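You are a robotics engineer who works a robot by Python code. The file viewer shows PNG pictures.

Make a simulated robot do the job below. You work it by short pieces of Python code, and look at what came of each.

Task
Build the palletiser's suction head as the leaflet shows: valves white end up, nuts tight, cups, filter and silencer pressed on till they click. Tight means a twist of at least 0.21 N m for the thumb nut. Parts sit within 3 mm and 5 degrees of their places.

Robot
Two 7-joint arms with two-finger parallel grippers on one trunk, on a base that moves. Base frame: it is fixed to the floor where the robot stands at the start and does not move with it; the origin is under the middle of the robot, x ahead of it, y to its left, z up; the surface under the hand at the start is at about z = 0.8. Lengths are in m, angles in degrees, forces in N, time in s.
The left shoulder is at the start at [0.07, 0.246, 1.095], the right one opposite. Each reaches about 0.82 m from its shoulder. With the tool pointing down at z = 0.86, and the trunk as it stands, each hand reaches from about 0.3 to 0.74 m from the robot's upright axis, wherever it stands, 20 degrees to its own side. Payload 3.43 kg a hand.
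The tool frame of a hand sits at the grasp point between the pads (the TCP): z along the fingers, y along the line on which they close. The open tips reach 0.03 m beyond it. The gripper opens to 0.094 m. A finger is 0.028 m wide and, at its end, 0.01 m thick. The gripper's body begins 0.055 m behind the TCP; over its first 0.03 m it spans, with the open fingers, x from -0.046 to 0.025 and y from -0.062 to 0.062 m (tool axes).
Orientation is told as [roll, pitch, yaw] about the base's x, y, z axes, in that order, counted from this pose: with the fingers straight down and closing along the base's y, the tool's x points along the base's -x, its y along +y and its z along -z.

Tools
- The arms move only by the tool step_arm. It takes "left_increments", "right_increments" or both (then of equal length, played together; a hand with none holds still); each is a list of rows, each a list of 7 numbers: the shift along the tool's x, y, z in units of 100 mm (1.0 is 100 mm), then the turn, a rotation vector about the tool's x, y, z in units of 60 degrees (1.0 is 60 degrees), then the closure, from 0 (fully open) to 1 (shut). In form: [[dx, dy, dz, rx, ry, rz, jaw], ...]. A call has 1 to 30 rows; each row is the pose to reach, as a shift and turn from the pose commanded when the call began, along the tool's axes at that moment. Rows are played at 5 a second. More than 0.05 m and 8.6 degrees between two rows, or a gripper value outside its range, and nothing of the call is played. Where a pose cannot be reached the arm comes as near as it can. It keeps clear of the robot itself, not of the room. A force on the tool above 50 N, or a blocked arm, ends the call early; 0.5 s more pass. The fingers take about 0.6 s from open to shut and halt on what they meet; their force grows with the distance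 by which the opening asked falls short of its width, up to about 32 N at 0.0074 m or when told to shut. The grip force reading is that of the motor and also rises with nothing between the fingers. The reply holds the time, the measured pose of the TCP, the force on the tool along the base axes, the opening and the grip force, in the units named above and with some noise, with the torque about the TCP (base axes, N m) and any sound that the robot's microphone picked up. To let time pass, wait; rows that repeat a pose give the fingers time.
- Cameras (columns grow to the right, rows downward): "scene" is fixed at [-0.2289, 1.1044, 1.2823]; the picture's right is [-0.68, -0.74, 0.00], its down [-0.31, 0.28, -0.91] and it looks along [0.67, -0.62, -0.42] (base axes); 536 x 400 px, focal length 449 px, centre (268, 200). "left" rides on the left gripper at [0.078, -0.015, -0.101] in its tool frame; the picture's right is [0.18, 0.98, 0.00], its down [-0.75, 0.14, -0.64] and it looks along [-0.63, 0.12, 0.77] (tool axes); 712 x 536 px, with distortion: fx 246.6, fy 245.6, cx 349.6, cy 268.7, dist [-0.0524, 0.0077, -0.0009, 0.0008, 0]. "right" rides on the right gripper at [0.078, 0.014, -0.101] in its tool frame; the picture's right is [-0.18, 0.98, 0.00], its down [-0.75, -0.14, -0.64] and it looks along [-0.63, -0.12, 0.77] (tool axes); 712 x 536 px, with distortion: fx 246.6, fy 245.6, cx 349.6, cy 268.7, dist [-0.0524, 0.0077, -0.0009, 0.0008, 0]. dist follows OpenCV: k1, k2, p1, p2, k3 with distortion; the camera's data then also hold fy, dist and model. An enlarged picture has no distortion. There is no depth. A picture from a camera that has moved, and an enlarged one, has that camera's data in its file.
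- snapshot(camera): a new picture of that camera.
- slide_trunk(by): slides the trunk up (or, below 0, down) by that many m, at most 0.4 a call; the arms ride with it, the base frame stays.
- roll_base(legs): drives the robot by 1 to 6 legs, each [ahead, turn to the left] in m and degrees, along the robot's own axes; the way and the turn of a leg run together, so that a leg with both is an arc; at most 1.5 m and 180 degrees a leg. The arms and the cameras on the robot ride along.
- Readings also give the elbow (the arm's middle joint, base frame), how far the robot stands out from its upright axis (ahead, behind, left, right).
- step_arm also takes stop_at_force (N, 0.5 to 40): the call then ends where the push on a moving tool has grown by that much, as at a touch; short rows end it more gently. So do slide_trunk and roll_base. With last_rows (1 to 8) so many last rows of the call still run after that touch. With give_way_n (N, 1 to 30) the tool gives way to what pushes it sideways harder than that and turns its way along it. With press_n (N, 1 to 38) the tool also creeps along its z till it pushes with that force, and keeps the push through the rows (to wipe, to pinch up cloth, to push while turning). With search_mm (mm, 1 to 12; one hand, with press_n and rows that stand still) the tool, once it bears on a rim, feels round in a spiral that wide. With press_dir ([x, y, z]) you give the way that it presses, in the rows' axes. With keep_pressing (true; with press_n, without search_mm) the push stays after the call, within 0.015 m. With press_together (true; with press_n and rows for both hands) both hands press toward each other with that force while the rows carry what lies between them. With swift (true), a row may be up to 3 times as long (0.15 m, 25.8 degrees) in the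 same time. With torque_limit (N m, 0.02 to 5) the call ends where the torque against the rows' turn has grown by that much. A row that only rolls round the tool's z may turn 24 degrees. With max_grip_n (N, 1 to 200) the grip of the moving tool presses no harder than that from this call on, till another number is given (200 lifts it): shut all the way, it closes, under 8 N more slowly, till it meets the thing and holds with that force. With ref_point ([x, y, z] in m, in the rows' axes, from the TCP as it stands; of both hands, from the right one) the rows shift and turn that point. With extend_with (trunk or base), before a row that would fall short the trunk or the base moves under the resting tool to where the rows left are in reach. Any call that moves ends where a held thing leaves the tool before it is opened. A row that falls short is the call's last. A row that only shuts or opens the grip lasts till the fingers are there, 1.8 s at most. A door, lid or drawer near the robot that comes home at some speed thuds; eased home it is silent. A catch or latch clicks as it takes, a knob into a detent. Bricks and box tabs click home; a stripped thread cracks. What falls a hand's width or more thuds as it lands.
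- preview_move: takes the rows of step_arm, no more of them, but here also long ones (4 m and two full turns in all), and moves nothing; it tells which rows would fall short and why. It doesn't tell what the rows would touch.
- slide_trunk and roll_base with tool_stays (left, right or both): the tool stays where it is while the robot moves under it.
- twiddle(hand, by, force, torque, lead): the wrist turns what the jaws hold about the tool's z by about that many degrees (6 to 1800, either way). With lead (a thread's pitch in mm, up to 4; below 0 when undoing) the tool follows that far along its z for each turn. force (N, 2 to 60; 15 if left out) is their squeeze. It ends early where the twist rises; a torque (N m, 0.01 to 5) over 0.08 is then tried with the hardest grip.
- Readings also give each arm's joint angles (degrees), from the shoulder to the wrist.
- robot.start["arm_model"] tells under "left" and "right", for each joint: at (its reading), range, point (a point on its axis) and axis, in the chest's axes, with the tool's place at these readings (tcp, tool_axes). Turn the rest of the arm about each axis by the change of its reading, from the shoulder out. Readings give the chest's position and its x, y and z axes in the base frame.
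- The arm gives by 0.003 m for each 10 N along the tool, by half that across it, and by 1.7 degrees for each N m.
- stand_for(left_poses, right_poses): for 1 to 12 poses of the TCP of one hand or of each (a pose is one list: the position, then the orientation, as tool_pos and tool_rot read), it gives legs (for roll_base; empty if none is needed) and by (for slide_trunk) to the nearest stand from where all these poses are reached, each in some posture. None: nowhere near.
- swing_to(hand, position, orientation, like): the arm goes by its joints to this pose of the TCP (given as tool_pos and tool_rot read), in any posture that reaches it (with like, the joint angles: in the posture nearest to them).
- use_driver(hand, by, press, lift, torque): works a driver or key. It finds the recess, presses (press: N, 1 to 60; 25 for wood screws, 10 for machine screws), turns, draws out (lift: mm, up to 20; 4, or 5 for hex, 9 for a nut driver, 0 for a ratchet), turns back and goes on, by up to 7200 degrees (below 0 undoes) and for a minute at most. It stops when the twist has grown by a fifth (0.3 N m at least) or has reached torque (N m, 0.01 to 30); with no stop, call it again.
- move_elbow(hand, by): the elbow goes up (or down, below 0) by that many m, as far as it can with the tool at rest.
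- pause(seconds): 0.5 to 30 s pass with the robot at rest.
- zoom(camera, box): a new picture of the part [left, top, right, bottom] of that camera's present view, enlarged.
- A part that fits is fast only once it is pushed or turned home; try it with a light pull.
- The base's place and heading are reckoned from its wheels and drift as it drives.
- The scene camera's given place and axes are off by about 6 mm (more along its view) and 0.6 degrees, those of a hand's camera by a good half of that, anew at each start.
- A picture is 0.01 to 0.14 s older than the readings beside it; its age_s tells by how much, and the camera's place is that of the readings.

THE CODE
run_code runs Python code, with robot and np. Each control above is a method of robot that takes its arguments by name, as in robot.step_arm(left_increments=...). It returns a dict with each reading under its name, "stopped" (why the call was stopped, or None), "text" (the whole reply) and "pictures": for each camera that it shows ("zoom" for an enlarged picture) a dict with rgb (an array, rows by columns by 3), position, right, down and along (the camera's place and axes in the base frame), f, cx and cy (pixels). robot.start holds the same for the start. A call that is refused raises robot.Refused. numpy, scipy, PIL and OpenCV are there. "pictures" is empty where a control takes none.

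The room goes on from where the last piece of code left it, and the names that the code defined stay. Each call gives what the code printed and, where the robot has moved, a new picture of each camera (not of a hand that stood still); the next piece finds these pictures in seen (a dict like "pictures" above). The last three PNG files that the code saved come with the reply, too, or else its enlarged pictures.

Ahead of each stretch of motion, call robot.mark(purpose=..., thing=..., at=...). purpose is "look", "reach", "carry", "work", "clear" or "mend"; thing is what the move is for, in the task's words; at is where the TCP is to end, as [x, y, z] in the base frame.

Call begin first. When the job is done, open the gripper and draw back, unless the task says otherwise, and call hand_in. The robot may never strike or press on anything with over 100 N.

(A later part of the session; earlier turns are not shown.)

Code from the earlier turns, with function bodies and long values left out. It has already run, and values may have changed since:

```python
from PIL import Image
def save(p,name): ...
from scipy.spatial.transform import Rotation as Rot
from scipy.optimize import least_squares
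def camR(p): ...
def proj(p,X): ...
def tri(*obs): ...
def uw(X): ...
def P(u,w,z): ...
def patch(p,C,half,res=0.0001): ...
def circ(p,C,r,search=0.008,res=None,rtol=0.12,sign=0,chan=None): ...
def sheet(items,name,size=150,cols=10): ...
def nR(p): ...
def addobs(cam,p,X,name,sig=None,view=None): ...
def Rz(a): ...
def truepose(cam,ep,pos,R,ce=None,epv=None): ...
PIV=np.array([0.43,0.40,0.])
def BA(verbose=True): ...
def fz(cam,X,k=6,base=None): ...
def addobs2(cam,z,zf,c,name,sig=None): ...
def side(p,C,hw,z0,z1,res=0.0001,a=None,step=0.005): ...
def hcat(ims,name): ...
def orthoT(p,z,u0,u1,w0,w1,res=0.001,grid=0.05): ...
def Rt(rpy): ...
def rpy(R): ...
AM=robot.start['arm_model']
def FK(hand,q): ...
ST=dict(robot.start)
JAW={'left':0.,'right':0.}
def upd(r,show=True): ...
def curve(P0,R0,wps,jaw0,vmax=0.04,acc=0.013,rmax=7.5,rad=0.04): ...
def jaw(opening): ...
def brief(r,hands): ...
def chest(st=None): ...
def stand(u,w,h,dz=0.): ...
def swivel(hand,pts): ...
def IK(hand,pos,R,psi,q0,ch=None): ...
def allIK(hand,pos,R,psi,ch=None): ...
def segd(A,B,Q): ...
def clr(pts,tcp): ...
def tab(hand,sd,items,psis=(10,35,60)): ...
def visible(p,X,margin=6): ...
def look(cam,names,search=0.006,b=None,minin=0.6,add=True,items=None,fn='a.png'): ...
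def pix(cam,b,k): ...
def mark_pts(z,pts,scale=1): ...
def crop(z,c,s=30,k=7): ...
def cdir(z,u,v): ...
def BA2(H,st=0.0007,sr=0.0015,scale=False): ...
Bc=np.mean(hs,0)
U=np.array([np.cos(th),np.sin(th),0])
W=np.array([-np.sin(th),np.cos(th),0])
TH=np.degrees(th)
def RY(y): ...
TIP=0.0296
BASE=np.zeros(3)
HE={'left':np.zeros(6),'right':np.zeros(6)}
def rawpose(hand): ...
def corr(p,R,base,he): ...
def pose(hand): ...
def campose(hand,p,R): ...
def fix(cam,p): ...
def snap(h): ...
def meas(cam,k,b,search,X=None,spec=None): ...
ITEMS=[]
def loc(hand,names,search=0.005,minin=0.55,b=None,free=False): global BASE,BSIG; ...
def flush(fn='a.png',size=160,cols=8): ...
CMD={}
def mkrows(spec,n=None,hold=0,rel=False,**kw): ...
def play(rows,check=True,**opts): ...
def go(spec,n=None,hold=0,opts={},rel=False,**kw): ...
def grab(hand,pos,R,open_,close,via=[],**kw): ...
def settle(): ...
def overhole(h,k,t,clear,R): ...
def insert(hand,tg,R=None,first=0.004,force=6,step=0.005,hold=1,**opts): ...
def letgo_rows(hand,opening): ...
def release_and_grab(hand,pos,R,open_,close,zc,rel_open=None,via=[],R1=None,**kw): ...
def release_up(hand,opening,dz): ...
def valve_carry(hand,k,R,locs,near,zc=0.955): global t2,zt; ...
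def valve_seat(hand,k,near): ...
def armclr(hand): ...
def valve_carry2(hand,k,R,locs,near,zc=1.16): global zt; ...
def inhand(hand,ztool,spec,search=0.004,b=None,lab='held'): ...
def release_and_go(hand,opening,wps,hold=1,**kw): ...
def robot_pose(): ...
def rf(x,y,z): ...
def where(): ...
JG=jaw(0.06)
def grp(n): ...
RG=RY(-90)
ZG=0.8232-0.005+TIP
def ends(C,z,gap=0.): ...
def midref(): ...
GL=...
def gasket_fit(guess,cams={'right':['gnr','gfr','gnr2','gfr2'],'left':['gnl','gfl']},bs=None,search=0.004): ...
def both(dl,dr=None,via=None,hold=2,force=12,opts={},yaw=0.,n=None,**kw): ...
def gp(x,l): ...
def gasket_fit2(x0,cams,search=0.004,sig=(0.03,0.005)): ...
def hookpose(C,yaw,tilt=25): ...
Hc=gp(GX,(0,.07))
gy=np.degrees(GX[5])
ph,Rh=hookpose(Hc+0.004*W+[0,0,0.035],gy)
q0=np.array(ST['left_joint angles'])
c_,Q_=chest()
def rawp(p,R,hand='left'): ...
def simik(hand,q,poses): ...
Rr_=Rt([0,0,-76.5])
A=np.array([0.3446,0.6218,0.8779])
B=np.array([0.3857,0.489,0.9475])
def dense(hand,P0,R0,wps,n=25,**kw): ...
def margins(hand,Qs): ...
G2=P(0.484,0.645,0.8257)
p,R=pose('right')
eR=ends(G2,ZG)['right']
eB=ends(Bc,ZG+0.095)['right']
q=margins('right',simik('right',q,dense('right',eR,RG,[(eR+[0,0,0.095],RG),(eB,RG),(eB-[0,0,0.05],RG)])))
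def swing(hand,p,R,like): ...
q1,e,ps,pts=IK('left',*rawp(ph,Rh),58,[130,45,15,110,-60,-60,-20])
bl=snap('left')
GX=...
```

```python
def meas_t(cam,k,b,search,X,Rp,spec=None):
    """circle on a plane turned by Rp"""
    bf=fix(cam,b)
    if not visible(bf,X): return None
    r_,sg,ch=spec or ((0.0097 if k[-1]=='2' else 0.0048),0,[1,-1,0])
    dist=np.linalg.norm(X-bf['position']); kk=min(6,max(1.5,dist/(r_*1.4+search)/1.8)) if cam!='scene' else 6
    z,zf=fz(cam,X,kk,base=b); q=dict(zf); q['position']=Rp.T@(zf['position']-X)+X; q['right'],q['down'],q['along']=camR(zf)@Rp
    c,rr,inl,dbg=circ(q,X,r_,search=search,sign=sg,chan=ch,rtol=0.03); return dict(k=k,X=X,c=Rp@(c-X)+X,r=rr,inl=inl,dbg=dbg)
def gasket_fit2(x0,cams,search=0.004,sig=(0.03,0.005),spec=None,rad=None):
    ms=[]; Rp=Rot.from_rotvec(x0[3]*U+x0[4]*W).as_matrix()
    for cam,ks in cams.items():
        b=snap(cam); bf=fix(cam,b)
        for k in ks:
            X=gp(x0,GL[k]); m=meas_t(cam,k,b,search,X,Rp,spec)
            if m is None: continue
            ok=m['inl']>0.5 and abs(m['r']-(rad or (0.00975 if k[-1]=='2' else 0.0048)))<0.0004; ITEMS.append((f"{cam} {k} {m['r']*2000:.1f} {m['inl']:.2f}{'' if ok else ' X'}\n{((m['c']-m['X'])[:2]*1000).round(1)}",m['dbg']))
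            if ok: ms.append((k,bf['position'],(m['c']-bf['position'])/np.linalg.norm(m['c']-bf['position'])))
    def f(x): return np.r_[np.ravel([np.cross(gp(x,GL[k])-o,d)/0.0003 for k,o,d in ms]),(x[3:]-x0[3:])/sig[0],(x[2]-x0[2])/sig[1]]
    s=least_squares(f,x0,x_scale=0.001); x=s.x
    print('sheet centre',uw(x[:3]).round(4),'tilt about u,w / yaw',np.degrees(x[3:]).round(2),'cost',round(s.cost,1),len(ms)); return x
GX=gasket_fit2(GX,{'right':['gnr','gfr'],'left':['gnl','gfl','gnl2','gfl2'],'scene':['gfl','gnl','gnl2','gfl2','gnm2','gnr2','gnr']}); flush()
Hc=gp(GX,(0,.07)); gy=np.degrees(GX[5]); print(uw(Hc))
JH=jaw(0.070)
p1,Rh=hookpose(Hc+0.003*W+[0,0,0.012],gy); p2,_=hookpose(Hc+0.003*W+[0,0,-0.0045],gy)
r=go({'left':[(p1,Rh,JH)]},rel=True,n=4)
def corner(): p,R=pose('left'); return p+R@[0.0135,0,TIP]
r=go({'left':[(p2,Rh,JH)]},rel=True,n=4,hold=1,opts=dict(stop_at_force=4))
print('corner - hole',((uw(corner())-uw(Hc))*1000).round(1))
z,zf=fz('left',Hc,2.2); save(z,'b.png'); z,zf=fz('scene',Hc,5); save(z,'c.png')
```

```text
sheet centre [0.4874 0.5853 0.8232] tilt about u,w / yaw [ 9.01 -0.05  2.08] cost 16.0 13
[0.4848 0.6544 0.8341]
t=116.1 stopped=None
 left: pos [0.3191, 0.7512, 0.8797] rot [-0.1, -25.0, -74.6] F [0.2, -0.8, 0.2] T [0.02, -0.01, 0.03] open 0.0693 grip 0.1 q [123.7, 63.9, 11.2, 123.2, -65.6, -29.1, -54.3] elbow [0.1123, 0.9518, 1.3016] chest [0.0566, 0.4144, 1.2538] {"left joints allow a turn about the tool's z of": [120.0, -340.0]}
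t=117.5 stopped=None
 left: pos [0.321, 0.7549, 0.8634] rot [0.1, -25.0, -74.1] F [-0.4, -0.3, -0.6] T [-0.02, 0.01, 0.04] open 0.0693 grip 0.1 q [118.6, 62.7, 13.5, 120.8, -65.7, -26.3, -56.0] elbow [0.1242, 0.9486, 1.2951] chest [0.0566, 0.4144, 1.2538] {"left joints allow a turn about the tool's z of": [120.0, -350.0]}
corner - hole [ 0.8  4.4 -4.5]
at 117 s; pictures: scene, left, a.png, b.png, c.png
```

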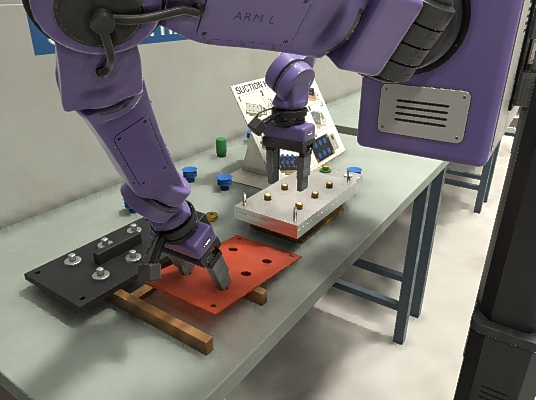

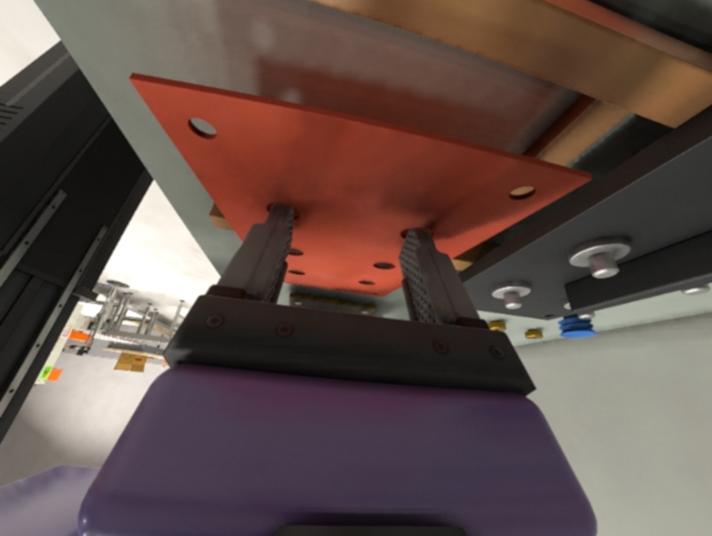

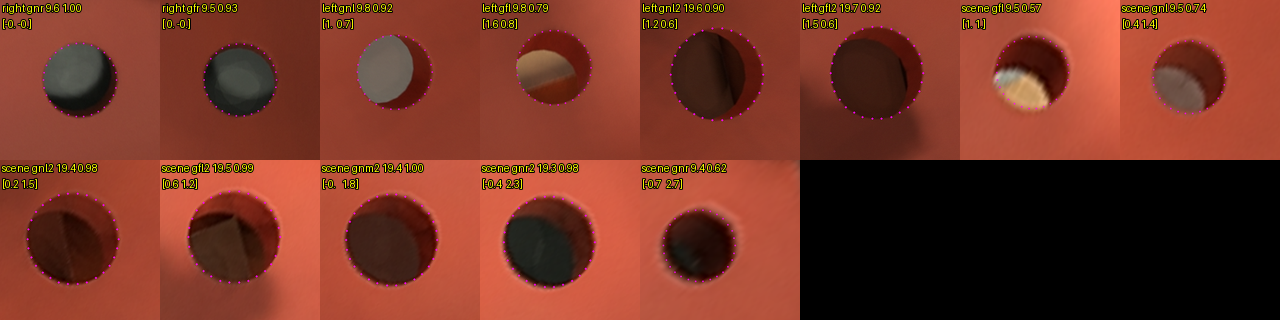

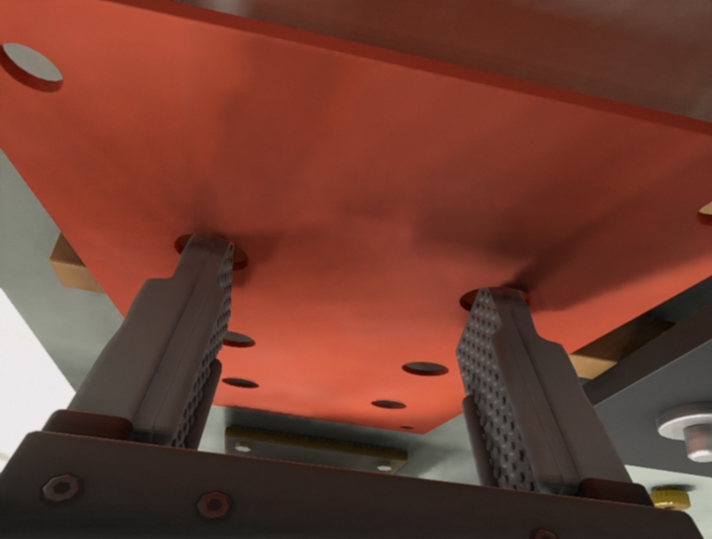

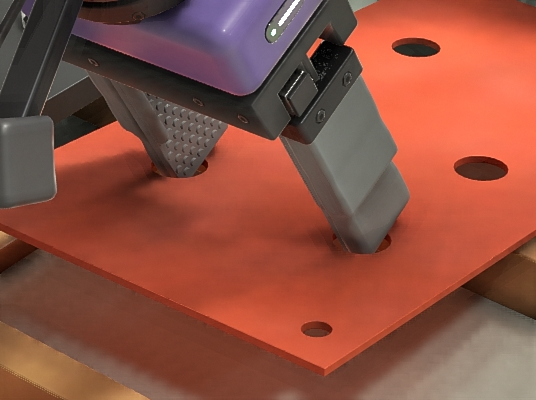

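```python
c0=uw(corner()); wps=[]
for dw,z_,y in((0.020,0.8262,gy*0.7),(0.032,0.8225,gy*0.45),(0.062,0.8215,0)):
    p_,R_=hookpose(P(c0[0]-0.003*dw/0.062,c0[1]+dw,z_),y); wps.append((p_,R_,JH))
robot.mark(purpose='mend',thing='gasket',at=[float(x) for x in wps[-1][0]])
r=go({'left':wps},rel=True,n=14,hold=1,rad=0.004,opts=dict(stop_at_force=8))
print('corner',uw(corner()))
GX2=np.r_[P(uw(corner())[0],uw(corner())[1]-0.07-0.005,0.8257),0,0,0]
GX2=gasket_fit2(GX2,{'right':['gnr','gfr'],'left':['gnl','gfl'],'scene':['gfl','gnl','gnm2','gnr2','gnr','gfr']},search=0.007); flush()
z,zf=fz('scene',GX2[:3],2.5); save(z,'c.png')
```

```text
t=119.8 stopped=stopped in row 8 (left hand): the force on the tool changed by as much as was asked; the commanded pose now lies on the row's line, as far along as the tool got
 left: pos [0.3143, 0.7774, 0.8581] rot [0.3, -25.6, -75.6] F [-0.7, -1.1, 0.8] T [0.04, 0.03, 0.0] open 0.0693 grip 0.0 q [118.8, 68.3, 13.6, 118.1, -61.4, -31.2, -64.2] elbow [0.097, 0.9582, 1.2859] chest [0.0568, 0.4147, 1.2538] {"left joints allow a turn about the tool's z of": [110.0, -340.0], 'stopped in row 8 (left hand)': "the force on the tool changed by as much as was asked; the commanded pose now lies on the row's line, as far along as the tool got"}
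corner [0.4845 0.6819 0.8244]
sheet centre [0.4849 0.6005 0.8264] tilt about u,w / yaw [-2.57 -0.44  0.15] cost 25.0 6
at 120 s; pictures: scene, left, a.png, c.png
```

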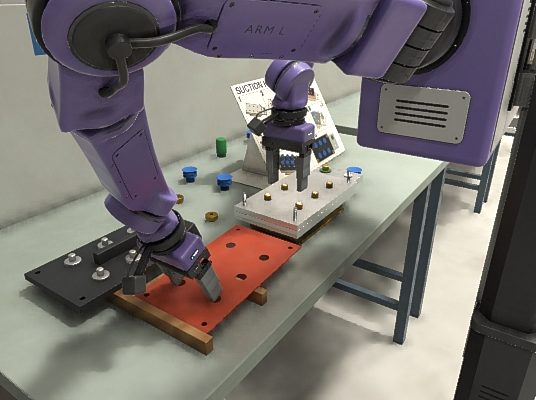

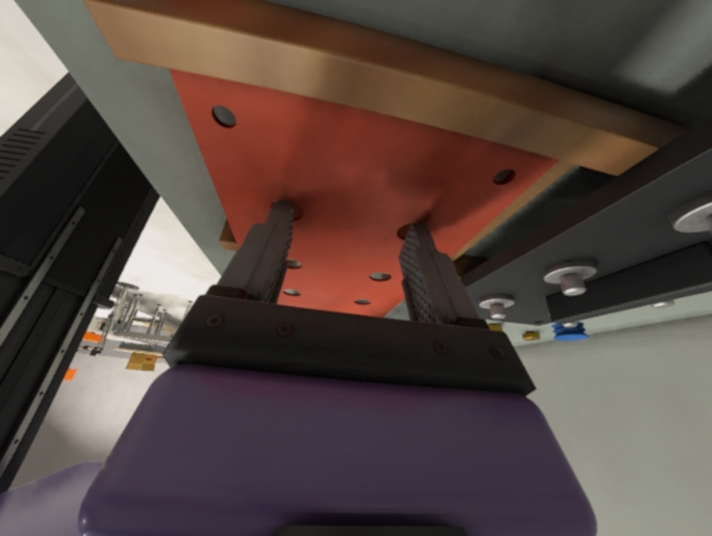

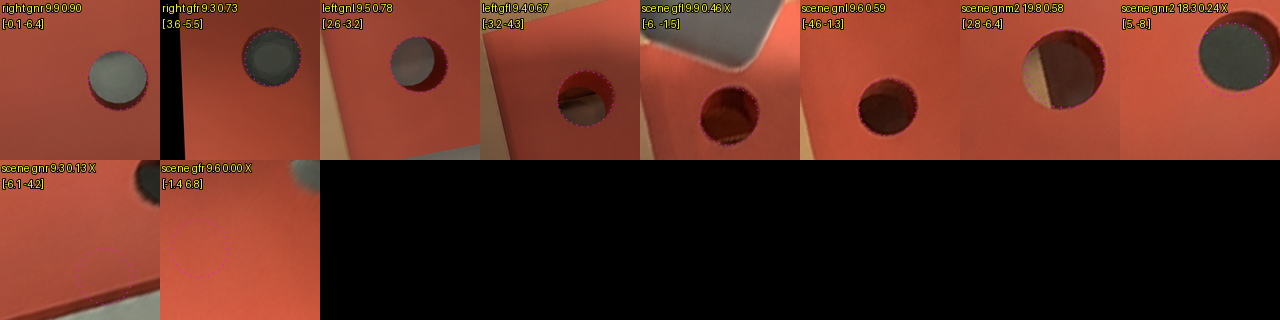

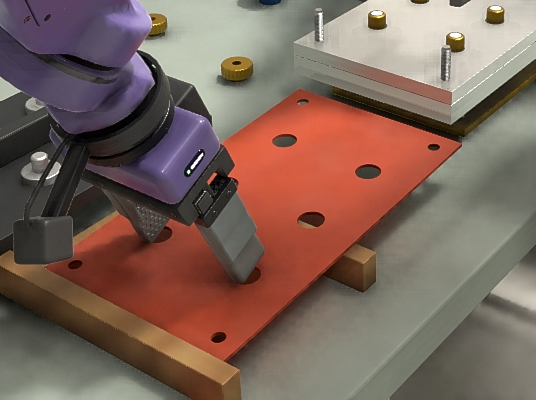

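```python
c0=uw(corner())
pa,Ra=hookpose(P(c0[0],c0[1]-0.001,0.834),0); pb,_=hookpose(P(0.485,0.6735,0.842),0)
robot.mark(purpose='mend',thing='gasket',at=[float(x) for x in pb])
r=go({'left':[(pa,Ra,JH),(pb,Ra,JH)]},rel=True,n=5,hold=2,rad=0.004)
print('corner',uw(corner())); settle()
z,zf=fz('scene',GX2[:3],2.5); save(z,'c.png')
for tilt,dz in((0,0),(10,0)):
    g=np.r_[P(0.485,0.6005,0.8257),np.radians(tilt),0,0]
    g=gasket_fit2(g,{'right':['gnr','gfr'],'scene':['gnl','gnm2','gnr2','gnr','gfr']},search=0.005)
flush()
```

```text
t=121.3 stopped=None
 left: pos [0.3154, 0.7679, 0.8742] rot [0.3, -24.6, -76.2] F [-0.1, -0.4, 0.2] T [0.05, 0.0, 0.01] open 0.0693 grip 0.0 q [124.0, 66.3, 10.6, 121.2, -63.3, -31.8, -59.3] elbow [0.1047, 0.9543, 1.2981] chest [0.0566, 0.4145, 1.2538] {'left_mean force': [-0.18, 0.25, -0.11], 'right_mean force': [0.36, -0.06, -0.03], "left joints allow a turn about the tool's z of": [120.0, -340.0]}
corner [0.4834 0.6729 0.8405]
sheet centre [0.485  0.6005 0.8257] tilt about u,w / yaw [0. 0. 0.] cost 0.0 0
sheet centre [0.4857 0.5997 0.8251] tilt about u,w / yaw [10.18 -0.36 -0.08] cost 0.9 6
at 122 s; pictures: scene, left, c.png, a.png
```

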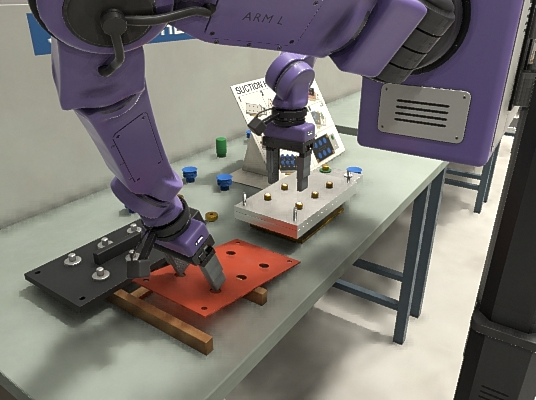

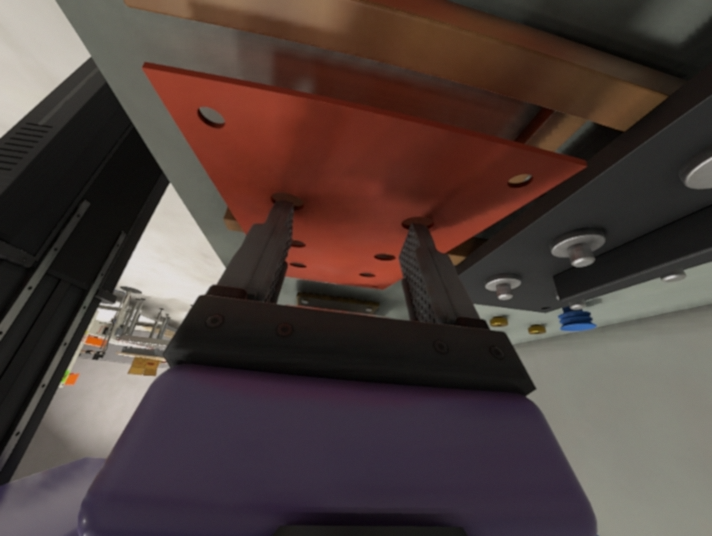

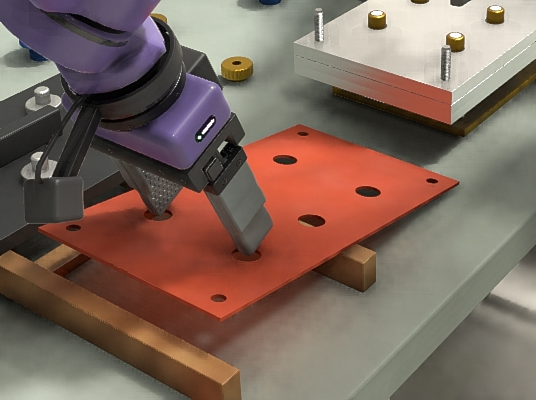

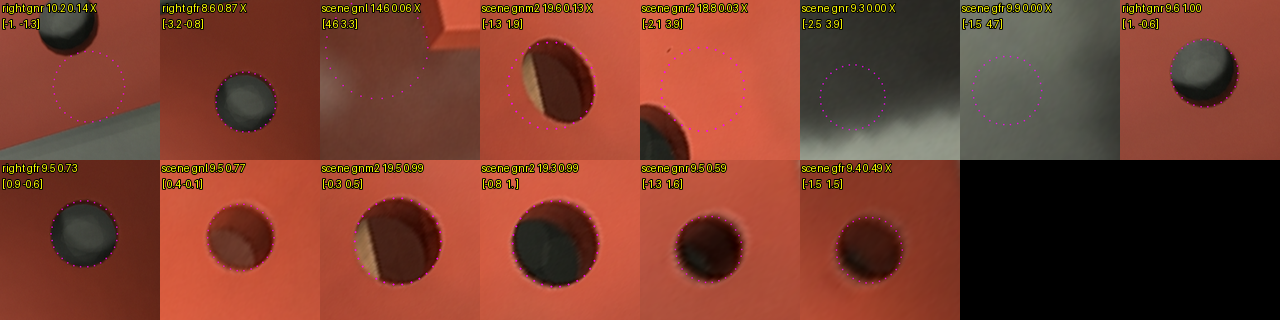

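```python
GX=g; Hc=gp(GX,(0,.07)); print(uw(Hc))
p2,Rh=hookpose(Hc+0.0015*W+[0,0,-0.0047],0)
r=go({'left':[(p2,Rh,JH)]},rel=True,n=4,hold=1)
print('corner - hole',((uw(corner())-uw(Hc))*1000).round(1))
r=play({'left_increments':[[0.,0,0,0,0,0,jaw(0.058)]]*3})
GX=gasket_fit2(GX,{'right':['gnr','gfr'],'left':['gnl','gfl'],'scene':['gnl','gnm2','gnr2','gnr']},search=0.005); flush()
print('corner - hole',((uw(corner())-uw(gp(GX,(0,.07))))*1000).round(1))
z,zf=fz('scene',Hc,5); save(z,'c.png')
```

```text
[0.4858 0.6686 0.8374]
t=122.9 stopped=None
 left: pos [0.3216, 0.7658, 0.8678] rot [0.0, -25.1, -76.8] F [0.1, -0.5, -1.4] T [-0.01, -0.03, 0.0] open 0.0693 grip 0.0 q [119.5, 65.4, 14.2, 119.3, -61.1, -31.2, -61.9] elbow [0.1122, 0.9558, 1.2932] chest [0.0567, 0.4143, 1.2538] {"left joints allow a turn about the tool's z of": [120.0, -340.0]}
corner - hole [ 3.   0.5 -3.4]
t=123.9 stopped=None
 left: pos [0.3213, 0.7657, 0.8676] rot [0.1, -25.3, -76.7] F [-0.1, -0.2, -0.3] T [-0.05, 0.02, 0.03] open 0.0602 grip 8.5 q [119.5, 65.5, 14.2, 119.3, -61.1, -31.2, -62.1] elbow [0.1123, 0.9554, 1.2909] chest [0.0566, 0.4143, 1.2538] {'left_mean force': [0.05, -0.05, -0.04], 'right_mean force': [-0.33, 0.25, 0.01], "left joints allow a turn about the tool's z of": [120.0, -340.0]}
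sheet centre [0.4873 0.599  0.8256] tilt about u,w / yaw [ 9.07 -0.52 -0.86] cost 18.2 7
corner - hole [ 0.2  0.9 -2.8]
at 124 s; pictures: scene, left, a.png, c.png
```

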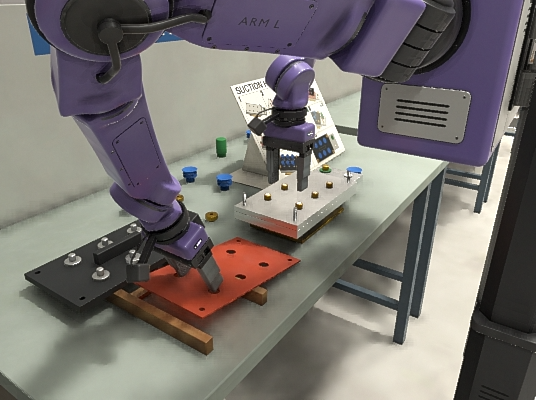

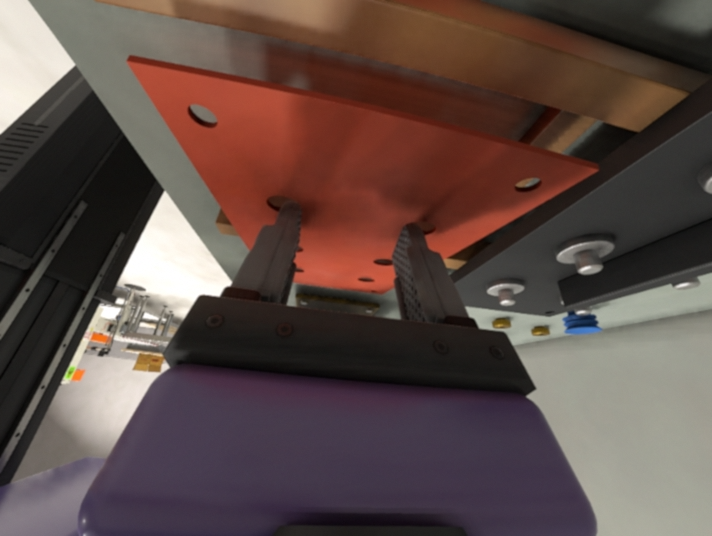

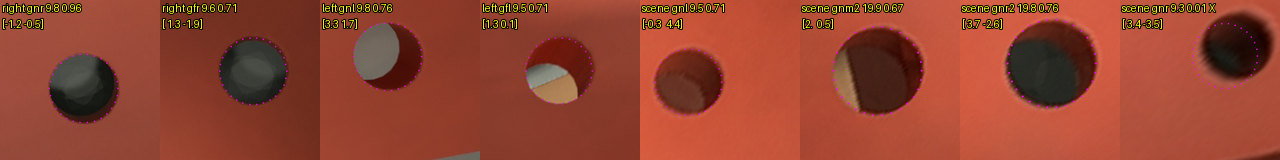

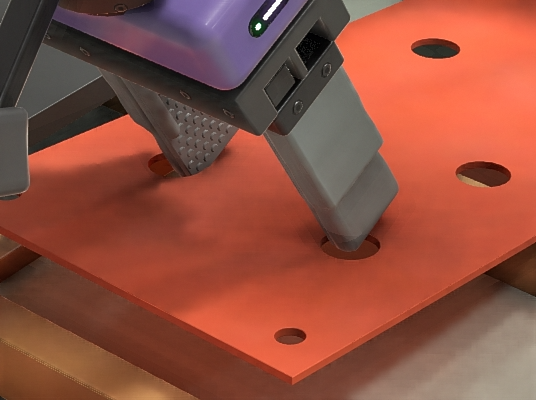

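```python
c0=uw(corner()); JP=JAW['left']; wps=[]
for du,dw,z_ in((-0.002,0.028,c0[2]-0.001),(-0.004,0.05,0.8245)):
    p_,R_=hookpose(P(c0[0]+du,c0[1]+dw,z_),0.4); wps.append((p_,R_,JP))
robot.mark(purpose='mend',thing='gasket',at=[float(x) for x in wps[-1][0]])
r=go({'left':wps},rel=True,n=12,hold=1,rad=0.008,opts=dict(stop_at_force=8))
cc=uw(corner()); print('corner',cc)
GX2=np.r_[P(cc[0],cc[1]-0.071,0.8262),np.radians(0.7),0,0]
GX2=gasket_fit2(GX2,{'right':['gnr','gfr'],'left':['gnl','gfl'],'scene':['gnl','gnm2','gnr2','gnr','gfr']},search=0.007); flush()
z,zf=fz('scene',GX2[:3],2.5); save(z,'c.png')
```

```text
t=127.0 stopped=None
 left: pos [0.305, 0.8137, 0.8573] rot [-0.3, -25.2, -75.9] F [-0.2, -0.9, -0.2] T [-0.03, -0.06, -0.04] open 0.0602 grip 8.0 q [123.6, 74.5, 10.3, 114.7, -56.9, -38.9, -70.8] elbow [0.0707, 0.9576, 1.276] chest [0.0566, 0.4144, 1.2538] {"left joints allow a turn about the tool's z of": [110.0, -340.0]}
corner [0.4837 0.7196 0.8236]
sheet centre [0.4839 0.6488 0.8259] tilt about u,w / yaw [ 0.6  -0.06  0.37] cost 9.5 7
at 127 s; pictures: scene, left, a.png, c.png
```

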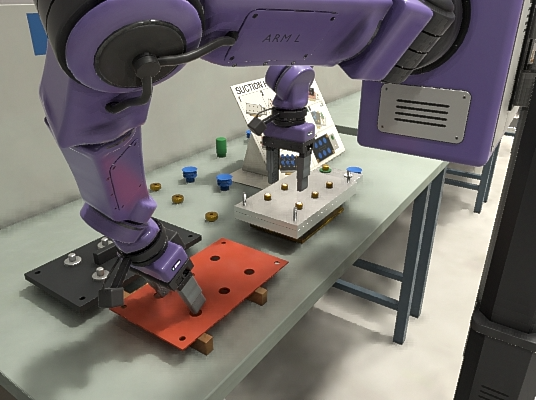

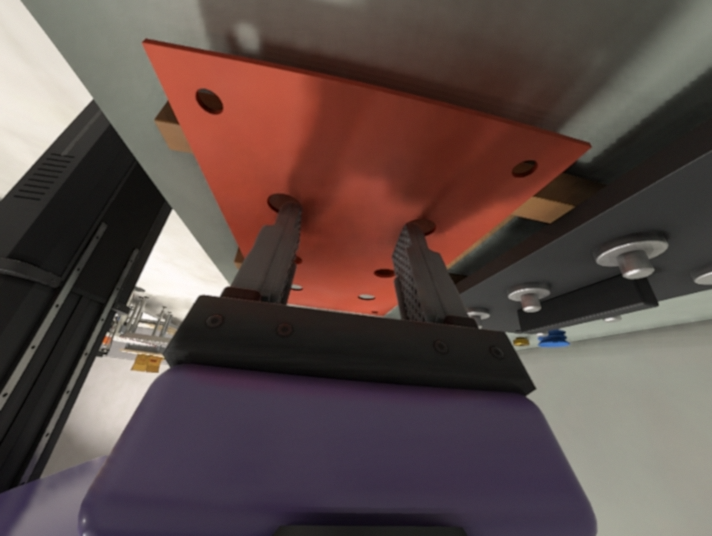

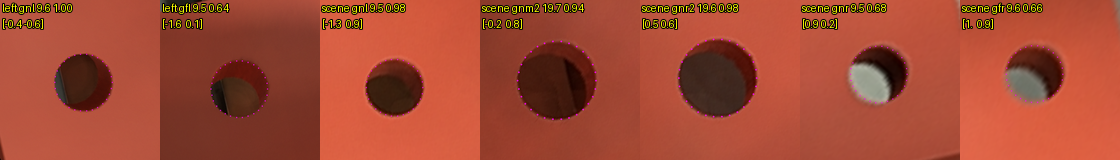

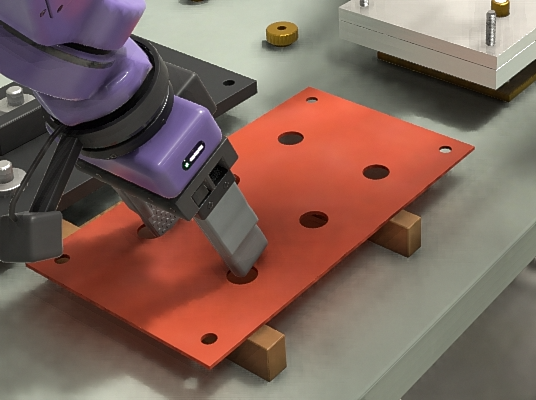

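```python
G2=np.array([GX2[0],GX2[1],0.8257]); ZG=0.8232-0.006+TIP
e0=ends(G2,ZG,0.005); JL=jaw(0.02)
p,R=pose('left'); JAW['left']=jaw(0.069)
spec={'left':[(p+[0,0,0.03],R,jaw(0.069)),(e0['left']+[0,0,0.04],RG,JL),(e0['left'],RG,JL)],'right':[(e0['right']+[0,0,0.095],RG,JG),(e0['right'],RG,JG)]}
rows=mkrows(spec,rel=True,hold=2,acc=0.008,rad=0.02)
rows['left_increments']=letgo_rows('left',0.069)+rows['left_increments']; rows['right_increments']=[[0.,0,0,0,0,0,JG]]+rows['right_increments']
robot.mark(purpose='reach',thing='gasket',at=[float(x) for x in ends(G2,ZG)['right']])
r=play(rows); armclr('left'); armclr('right')
b=snap('right'); loc('right',['nut1','nut2','pnr','pfr'],b=b); loc('left',['pnl','pfl'])
GX2=gasket_fit2(np.r_[G2,0,0,GX2[5]],{'right':['gnr','gfr','gnr2','gfr2'],'left':['gnl','gfl'],'scene':['gnl','gnl2','gnm2','gnr2','gnr']},search=0.005); flush()
G2=np.array([GX2[0],GX2[1],0.8257])
for h in('left','right'): print(h,((uw(pose(h)[0])-uw(ends(G2,ZG)[h]))*1000).round(1),rpy(pose(h)[1])-[0,0,TH])
for h in('left','right'):
    eL=ends(G2,ZG)[h]; eB=ends(Bc,ZG+0.095)[h]
    q=margins(h,simik(h,ST[h+'_joint angles'],dense(h,eL,RG,[(eL+[0,0,0.095],RG),(eB,RG),(eB-[0,0,0.05],RG)])))
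```

```text
t=130.0 stopped=None
 left: pos [0.2845, 0.9024, 0.8483] rot [0.0, 0.3, -76.4] F [0.2, -0.6, 0.4] T [0.0, -0.02, 0.02] open 0.0202 grip 0.0 q [130.5, 65.8, -0.2, 114.7, -86.8, -42.5, -40.6] elbow [0.0948, 0.9565, 1.3118]
 right: pos [0.357, 0.5916, 0.8496] rot [-0.2, 0.0, -76.5] F [0.4, 0.6, 0.1] T [0.03, -0.01, 0.01] open 0.0599 grip 0.0 q [91.2, -9.5, 52.4, 90.7, 74.7, 61.0, -5.4] elbow [0.4418, 0.3423, 1.2447] chest [0.0569, 0.4154, 1.2547] {'left_mean force': [-0.04, -0.43, 0.16], 'right_mean force': [-0.2, -0.09, 0.0], "left joints allow a turn about the tool's z of": [130.0, -360.0], "right joints allow a turn about the tool's z of": [240.0, -160.0]}
left psi 45 elbow [0.305 0.91  1.309] leaflet clearance of axis 0.616
right psi 62 elbow [0.506 0.232 1.243] leaflet clearance of axis 0.311
loc right base [ 2.8 -5.3] -0.78 hand [ 0.2  0.3 -0.6] [ 0.03  0.05 -0.02] res {'nut1': 0.37, 'pnr': 0.22}
loc left base [ 2.9 -5.8] -0.8 hand [ 0.1 -0.4  0.2] [-0.    0.   -0.01] res {'pnl': 0.09, 'pfl': 0.08}
sheet centre [0.484  0.6492 0.8259] tilt about u,w / yaw [-0.02 -0.37  0.24] cost 5.6 11
left [2.1 7.9 1.7] [ -0.0041   0.2986 -90.0019]
right [-0.2 -3.5  2.2] [ -0.2394   0.043  -90.1026]
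  end [112.   7.  39. 114. -74. -45.  15.] psi 44 margins [ 13.  30. 106.  11.  76. 115. 129.] min|q6| 42.0
  end [120.  50.  22. 128.  63.  52. -30.] psi 53 margins [ 41.  13.  88.  11.  85.  97. 137.] min|q6| 52.0
at 130 s; pictures: scene, right, left, a.png
```

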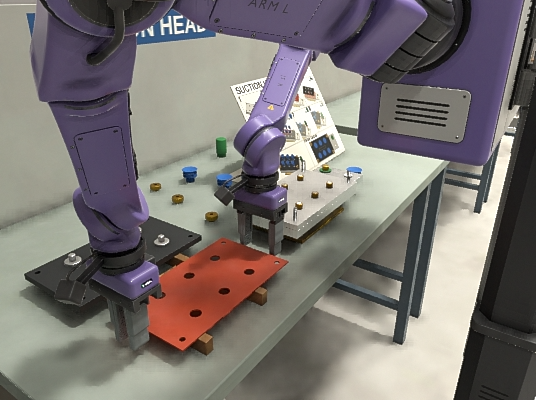

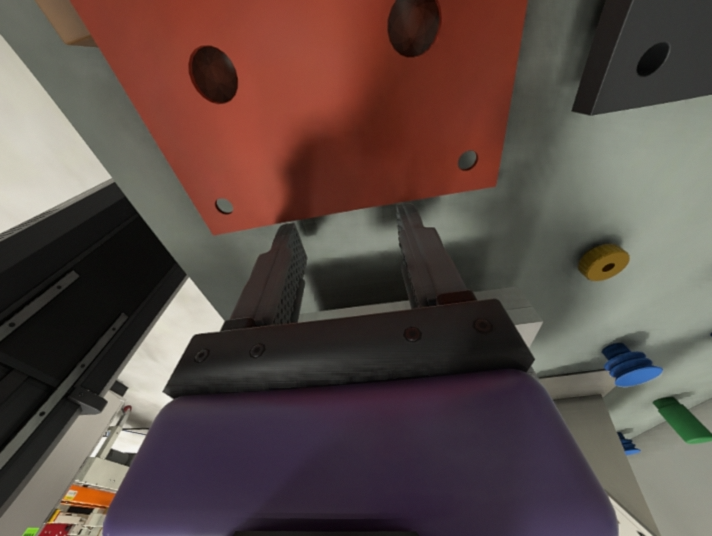

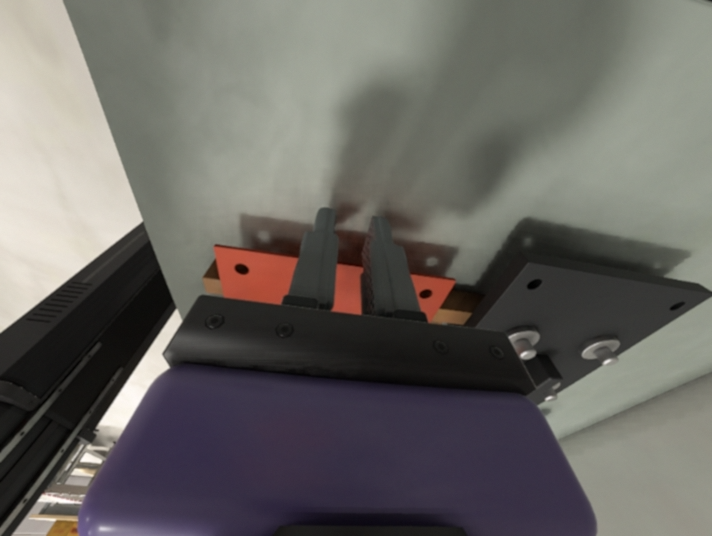

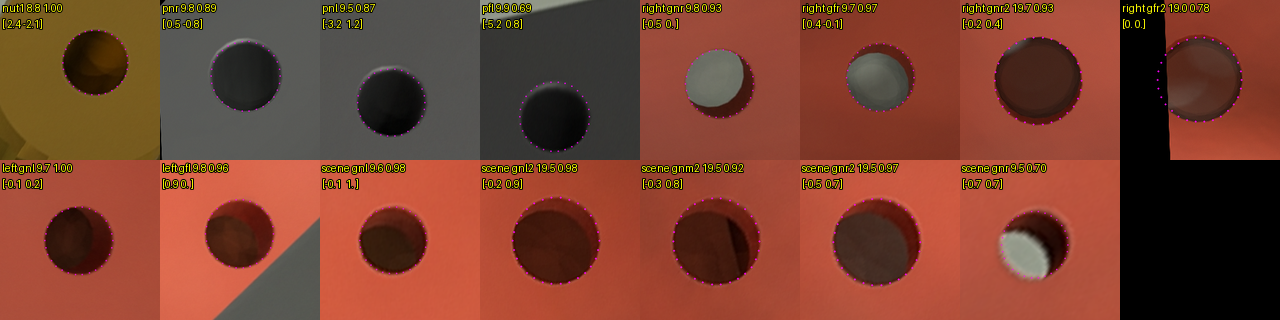

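```python
e=ends(G2,ZG,0.001)
r=go({'left':[(e['left'],RG,JL)],'right':[(e['right'],RG,JG)]},rel=True,n=3)
rows={h+'_increments':[[0.,0,0,0,0,0,JAW[h]]]*6 for h in('left','right')}
r=play(rows,press_n=13,press_together=True,ref_point=midref())
for h in('left','right'): print(h,((uw(pose(h)[0])-uw(ends(G2,ZG)[h]))*1000).round(1),rpy(pose(h)[1])-[0,0,TH])
assert all(abs(np.array(ST[h+'_ft_force'])@W)>8 for h in('left','right'))
robot.mark(purpose='carry',thing='gasket',at=[float(x) for x in ends(Bc,ZG+0.046)['right']])
r=both([0,0,0.06],acc=0.005,vmax=0.02,force=13,hold=1)
def midg():
    m=(pose('left')[0]+pose('right')[0])/2; return m
b=snap('right'); loc('right',['nut1','nut2','pnr','pfr','cupB','cupC'],b=b); loc('left',['pnl','pfl'])
GX2=gasket_fit2(np.r_[midg()+[0,0,0.8257-ZG-0.0005],0,0,0],{'right':['gnr','gfr','gnr2','gfr2'],'left':['gnl','gfl'],'scene':['gnl','gnl2','gnm2','gnr2','gnr']},search=0.005); flush()
for h in('left','right'):
    p=pose(h)[0]; d=np.array([Bc[0],Bc[1],0.9105])-GX2[:3]
    q=margins(h,simik(h,ST[h+'_joint angles'],dense(h,p,RG,[(p+[0,0,d[2]],RG),(p+d,RG),(p+d-[0,0,0.04],RG)])))
```

```text
t=131.3 stopped=None
 left: pos [0.2848, 0.8934, 0.848] rot [0.4, -0.1, -76.4] F [-1.9, 0.6, 1.2] T [-0.02, -0.01, -0.02] open 0.0202 grip 0.1 q [130.4, 65.7, -0.4, 115.9, -88.6, -41.8, -38.7] elbow [0.0948, 0.9565, 1.3118]
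 right: pos [0.3562, 0.5925, 0.8444] rot [-0.2, 0.0, -76.5] F [0.7, 0.7, 0.3] T [-0.03, 0.02, 0.0] open 0.0599 grip 0.1 q [90.7, -9.9, 52.2, 90.0, 74.6, 60.9, -5.4] elbow [0.4397, 0.3405, 1.2395] chest [0.0569, 0.4153, 1.2547] {"left joints allow a turn about the tool's z of": [130.0, -210.0], "right joints allow a turn about the tool's z of": [240.0, -160.0]}
t=132.6 stopped=None
 left: pos [0.2839, 0.8927, 0.8478] rot [0.4, 0.5, -76.3] F [-3.3, 14.3, 2.2] T [0.25, 0.07, 0.02] open 0.0202 grip 0.0 q [129.7, 64.8, 0.2, 116.2, -89.6, -42.0, -36.9] elbow [0.0972, 0.9557, 1.3113]
 right: pos [0.3565, 0.5931, 0.8447] rot [0.0, -0.4, -76.4] F [2.6, -12.1, 3.1] T [-0.22, 0.13, 0.04] open 0.0599 grip 0.1 q [90.6, -10.4, 52.2, 89.5, 74.8, 61.4, -5.8] elbow [0.4381, 0.3447, 1.2421] chest [0.0566, 0.4154, 1.2547] {'left_mean force': [-2.94, 11.04, 1.8], 'right_mean force': [2.53, -9.78, 3.36], "left joints allow a turn about the tool's z of": [130.0, -210.0], "right joints allow a turn about the tool's z of": [240.0, -160.0]}
left [-0.7 -1.4  1.2] [  0.3959   0.4986 -89.9019]
right [-0.3 -1.9 -2.7] [ -0.0393  -0.3569 -90.0024]
t=134.8 stopped=None
 left: pos [0.2835, 0.8929, 0.907] rot [0.4, 0.5, -76.3] F [-2.7, 11.6, -0.3] T [0.26, 0.04, 0.06] open 0.0202 grip 0.0 q [150.4, 60.4, -13.7, 123.1, -79.7, -44.4, -41.5] elbow [0.0815, 0.9405, 1.3592]
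 right: pos [0.3563, 0.5935, 0.9036] rot [0.3, -0.5, -76.4] F [2.6, -12.5, -1.1] T [-0.23, 0.01, 0.11] open 0.0599 grip 0.1 q [98.0, -7.5, 57.3, 96.1, 77.4, 66.1, -6.9] elbow [0.4428, 0.3287, 1.278] chest [0.057, 0.4155, 1.2547] {"left joints allow a turn about the tool's z of": [130.0, -350.0], "right joints allow a turn about the tool's z of": [250.0, -160.0]}
loc right base [ 2.7 -5.2] -0.79 hand [-0.2  0.6 -1. ] [0.02 0.08 0.01] res {'nut1': 0.18, 'nut2': 0.24, 'pnr': 0.15, 'cupC': 0.04}
loc left base [ 2.7 -5.5] -0.8 hand [-0.1 -0.3 -0.3] [-0.01  0.02 -0.02] res {'pnl': 0.07, 'pfl': 0.18}
sheet centre [0.4835 0.6464 0.8843] tilt about u,w / yaw [ 0.3  -0.48  0.13] cost 2.1 10
  end [113.   7.  39. 115. -73. -44.  14.] psi 43 margins [ 13.  30. 106.  12.  84. 117. 127.] min|q6| 44.0
  end [120.  49.  22. 128.  63.  50. -29.] psi 52 margins [ 43.  16.  88.  12.  86.  97. 139.] min|q6| 50.0
at 135 s; pictures: scene, right, left, a.png
```

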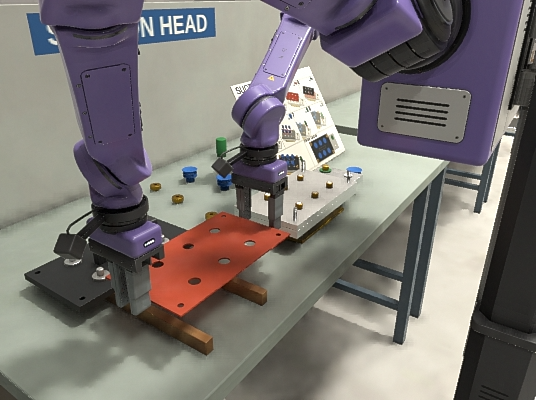

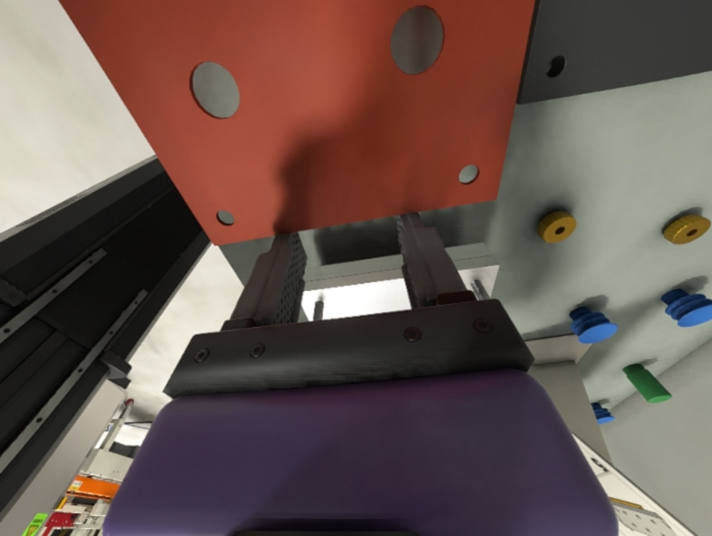

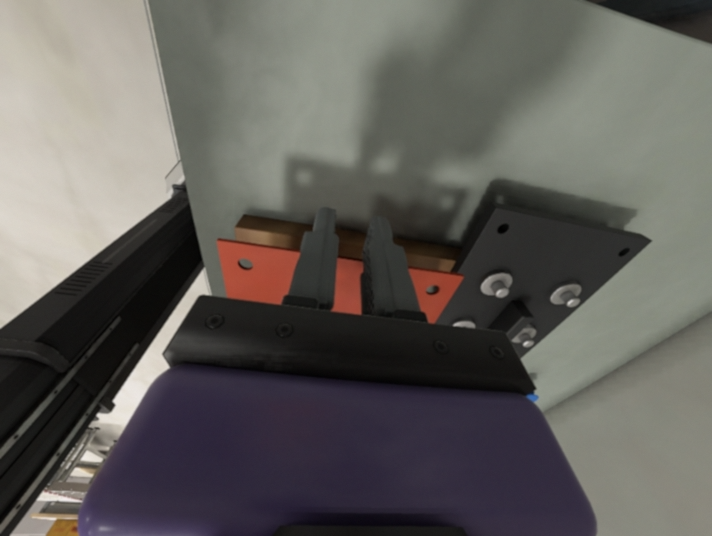

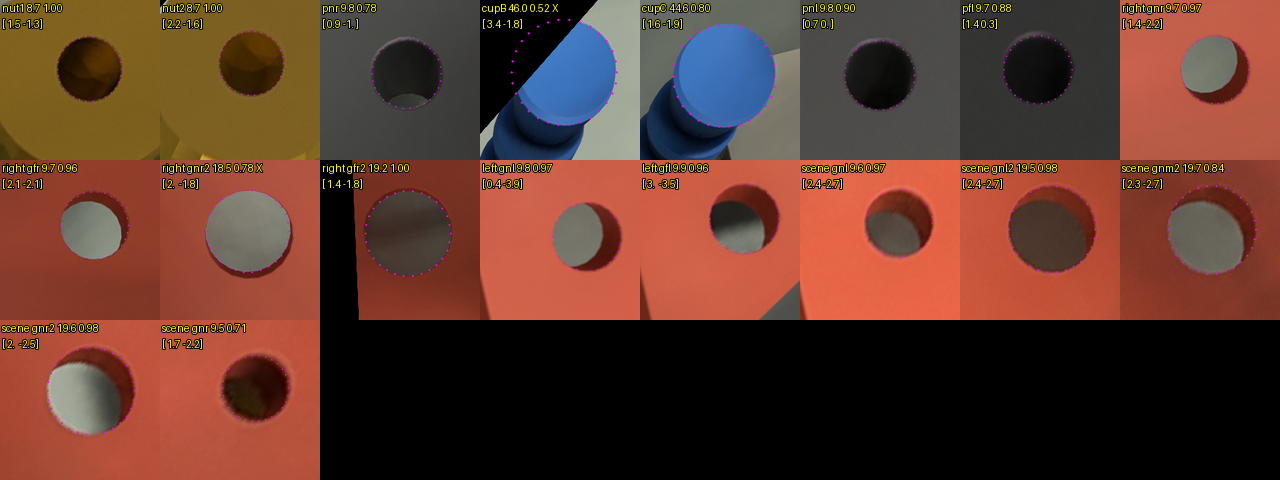

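```python
d=np.array([Bc[0],Bc[1],0.9125])-GX2[:3]; f1=0.16; d1=np.array([d[0]*f1,d[1]*f1,d[2]]); p=pose('left')[0]
pred=simik('left',ST['left_joint angles'],dense('left',p,RG,[(p+[0,0,d[2]],RG),(p+d1,RG)],rad=0.02))[-1]
r=both(d1,via=[[0,0,d[2]]],acc=0.006,vmax=0.02,rad=0.02,force=13,hold=0); print('pred',pred.round(0))
assert np.abs(pred-ST['left_joint angles']).max()<6 and all(abs(np.array(ST[h+'_ft_force'])@W)>7 for h in('left','right'))
p=pose('left')[0]; d2=d-d1-[0,0,0.005]
Qs=simik('left',ST['left_joint angles'],dense('left',p,RG,[(p+d2,RG)])); margins('left',Qs); assert Qs[:,0].max()<162
r=both(d2,acc=0.005,vmax=0.022,force=13)
for h in('left','right'): print(h,uw(pose(h)[0]).round(4),rpy(pose(h)[1])-[0,0,TH])
```

```text
t=136.9 stopped=None
 left: pos [0.3003, 0.8393, 0.9341] rot [0.2, -0.1, -76.4] F [-0.5, -0.2, -0.2] T [0.0, 0.0, 0.0] open 0.0202 grip 0.0 q [148.9, 53.0, -6.5, 129.7, -77.1, -44.3, -32.3] elbow [0.1044, 0.9273, 1.3872]
 right: pos [0.3741, 0.5407, 0.9327] rot [0.3, 0.1, -76.4] F [-0.6, 0.2, -0.2] T [0.0, 0.0, 0.02] open 0.0599 grip 0.0 q [104.0, 4.0, 57.1, 109.0, 76.1, 65.1, -6.2] elbow [0.4631, 0.2737, 1.312] chest [0.0572, 0.4152, 1.2547] {"left joints allow a turn about the tool's z of": [140.0, -340.0], "right joints allow a turn about the tool's z of": [270.0, -160.0]}
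pred [149.  54.  -6. 130. -77. -46. -32.]
Traceback (most recent call last):
  File "code60", line 5, in <module>
    assert np.abs(pred-ST['left_joint angles']).max()<6 and all(abs(np.array(ST[h+'_ft_force'])@W)>7 for h in('left','right'))
           ^^^^^^^^^^^^^^^^^^^^^^^^^^^^^^^^^^^^^^^^^^^^^^^^^^^^^^^^^^^^^^^^^^^^^^^^^^^^^^^^^^^^^^^^^^^^^^^^^^^^^^^^^^^^^^^^^^^
AssertionError
at 137 s; pictures: scene, right, left
```

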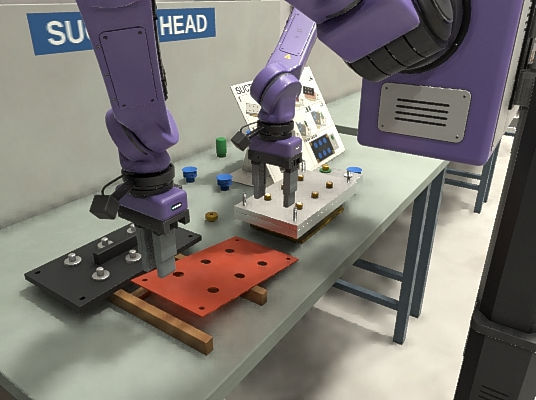

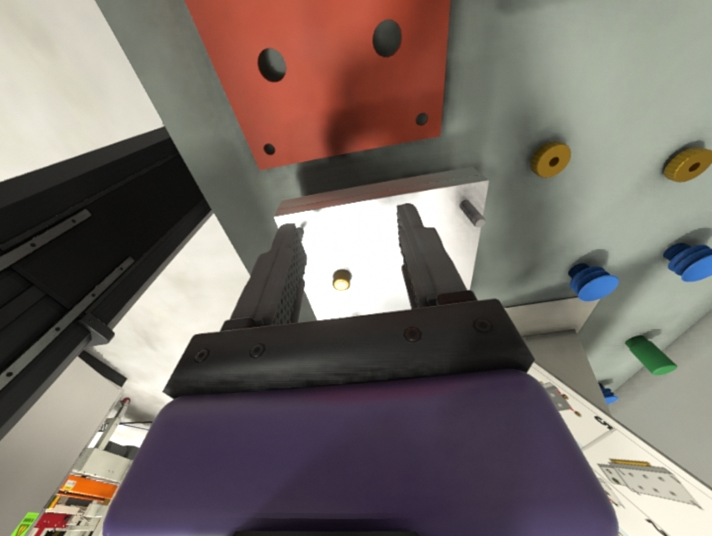

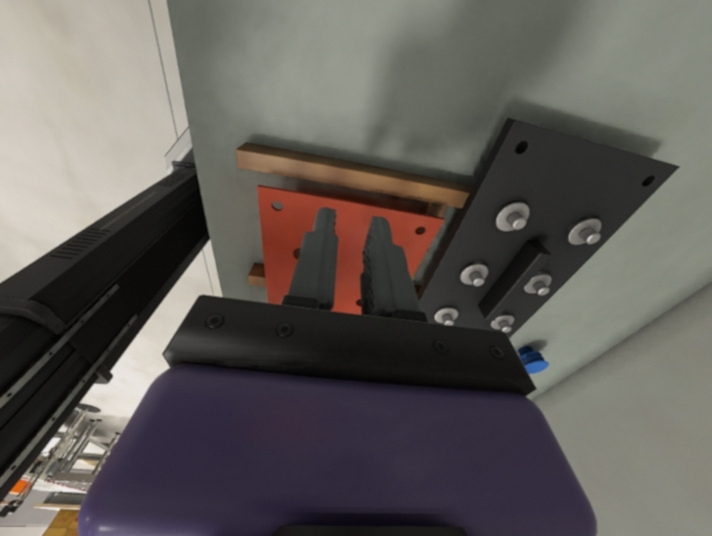

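```python
settle(); b=snap('right'); bl=snap('left')
loc('right',['nut1','nut2','cupC','cupB'],b=b); loc('left',['pnl','pfl','cupA'],b=bl); ITEMS.clear()
bf,blf=fix('right',b),fix('left',bl)
obs=[(bf,269,150,(-.064,-.124)),(bf,422,120,(.064,-.124)),(bf,272,65,(-.04,-.07)),(bf,387,38,(.04,-.07)),(blf,277,206,(-.064,.124)),(blf,420,231,(.064,.124))]
s=least_squares(lambda x:np.ravel([proj(p,gp(x,l))-[u,v_] for p,u,v_,l in obs]),np.r_[P(0.49,0.59,0.82),0.1,0,0],x_scale=0.001); GX=s.x
print(uw(GX[:3]),np.degrees(GX[3:]),s.fun.round(1))
GX=gasket_fit2(GX,{'right':['gnr','gfr','gnr2','gfr2'],'left':['gnl','gfl'],'scene':['gfl','gnl','gnl2','gfl2','gnm2','gfm2','gnr2','gnr']},search=0.005); flush()
for l in((-.08,-.14),(.08,-.14),(-.08,.14),(.08,.14),(-.04,0),(.04,0)): print(l,uw(gp(GX,l)))
z,zf=fz('scene',GX[:3],3); Image.fromarray(z['rgb']).resize((1072,800),Image.LANCZOS).save('c.png')
z,zf=fz('scene',P(0.4,0.61,0.82),6); orthoT(zf,0.8232,0.375,0.42,0.58,0.64,0.0001,0.005).save('b.png')
```

```text
loc right base [ 2.2 -5.2] -0.81 hand [-0.3  0.3 -0.6] [ 0.02  0.05 -0.01] res {'nut1': 0.07, 'nut2': 0.17, 'cupC': 0.08, 'cupB': 0.34}
loc left base [ 2.6 -5.2] -0.83 hand [ 0.3 -0.  -0.3] [0.06 0.05 0.01] res {'pnl': 0.11, 'pfl': 0.24, 'cupA': 0.45}
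[0.4914 0.5991 0.8262] [ 7.5616 -0.439  -0.3787] [ 0.1 -0.5  0.3 -0.5 -0.7  0.7  0.3  0.4  0.  -0.1  0.3 -0.1]
sheet centre [0.4915 0.5988 0.8248] tilt about u,w / yaw [10.05 -0.12 -0.41] cost 2.6 7
(-0.08, -0.14) [0.4105 0.4615 0.8003]
(0.08, -0.14) [0.5705 0.4603 0.8005]
(-0.08, 0.14) [0.4125 0.7372 0.8491]
(0.08, 0.14) [0.5725 0.736  0.8494]
(-0.04, 0) [0.4515 0.599  0.8248]
(0.04, 0) [0.5315 0.5985 0.8249]
at 138 s; pictures: scene, a.png, c.png, b.png
```

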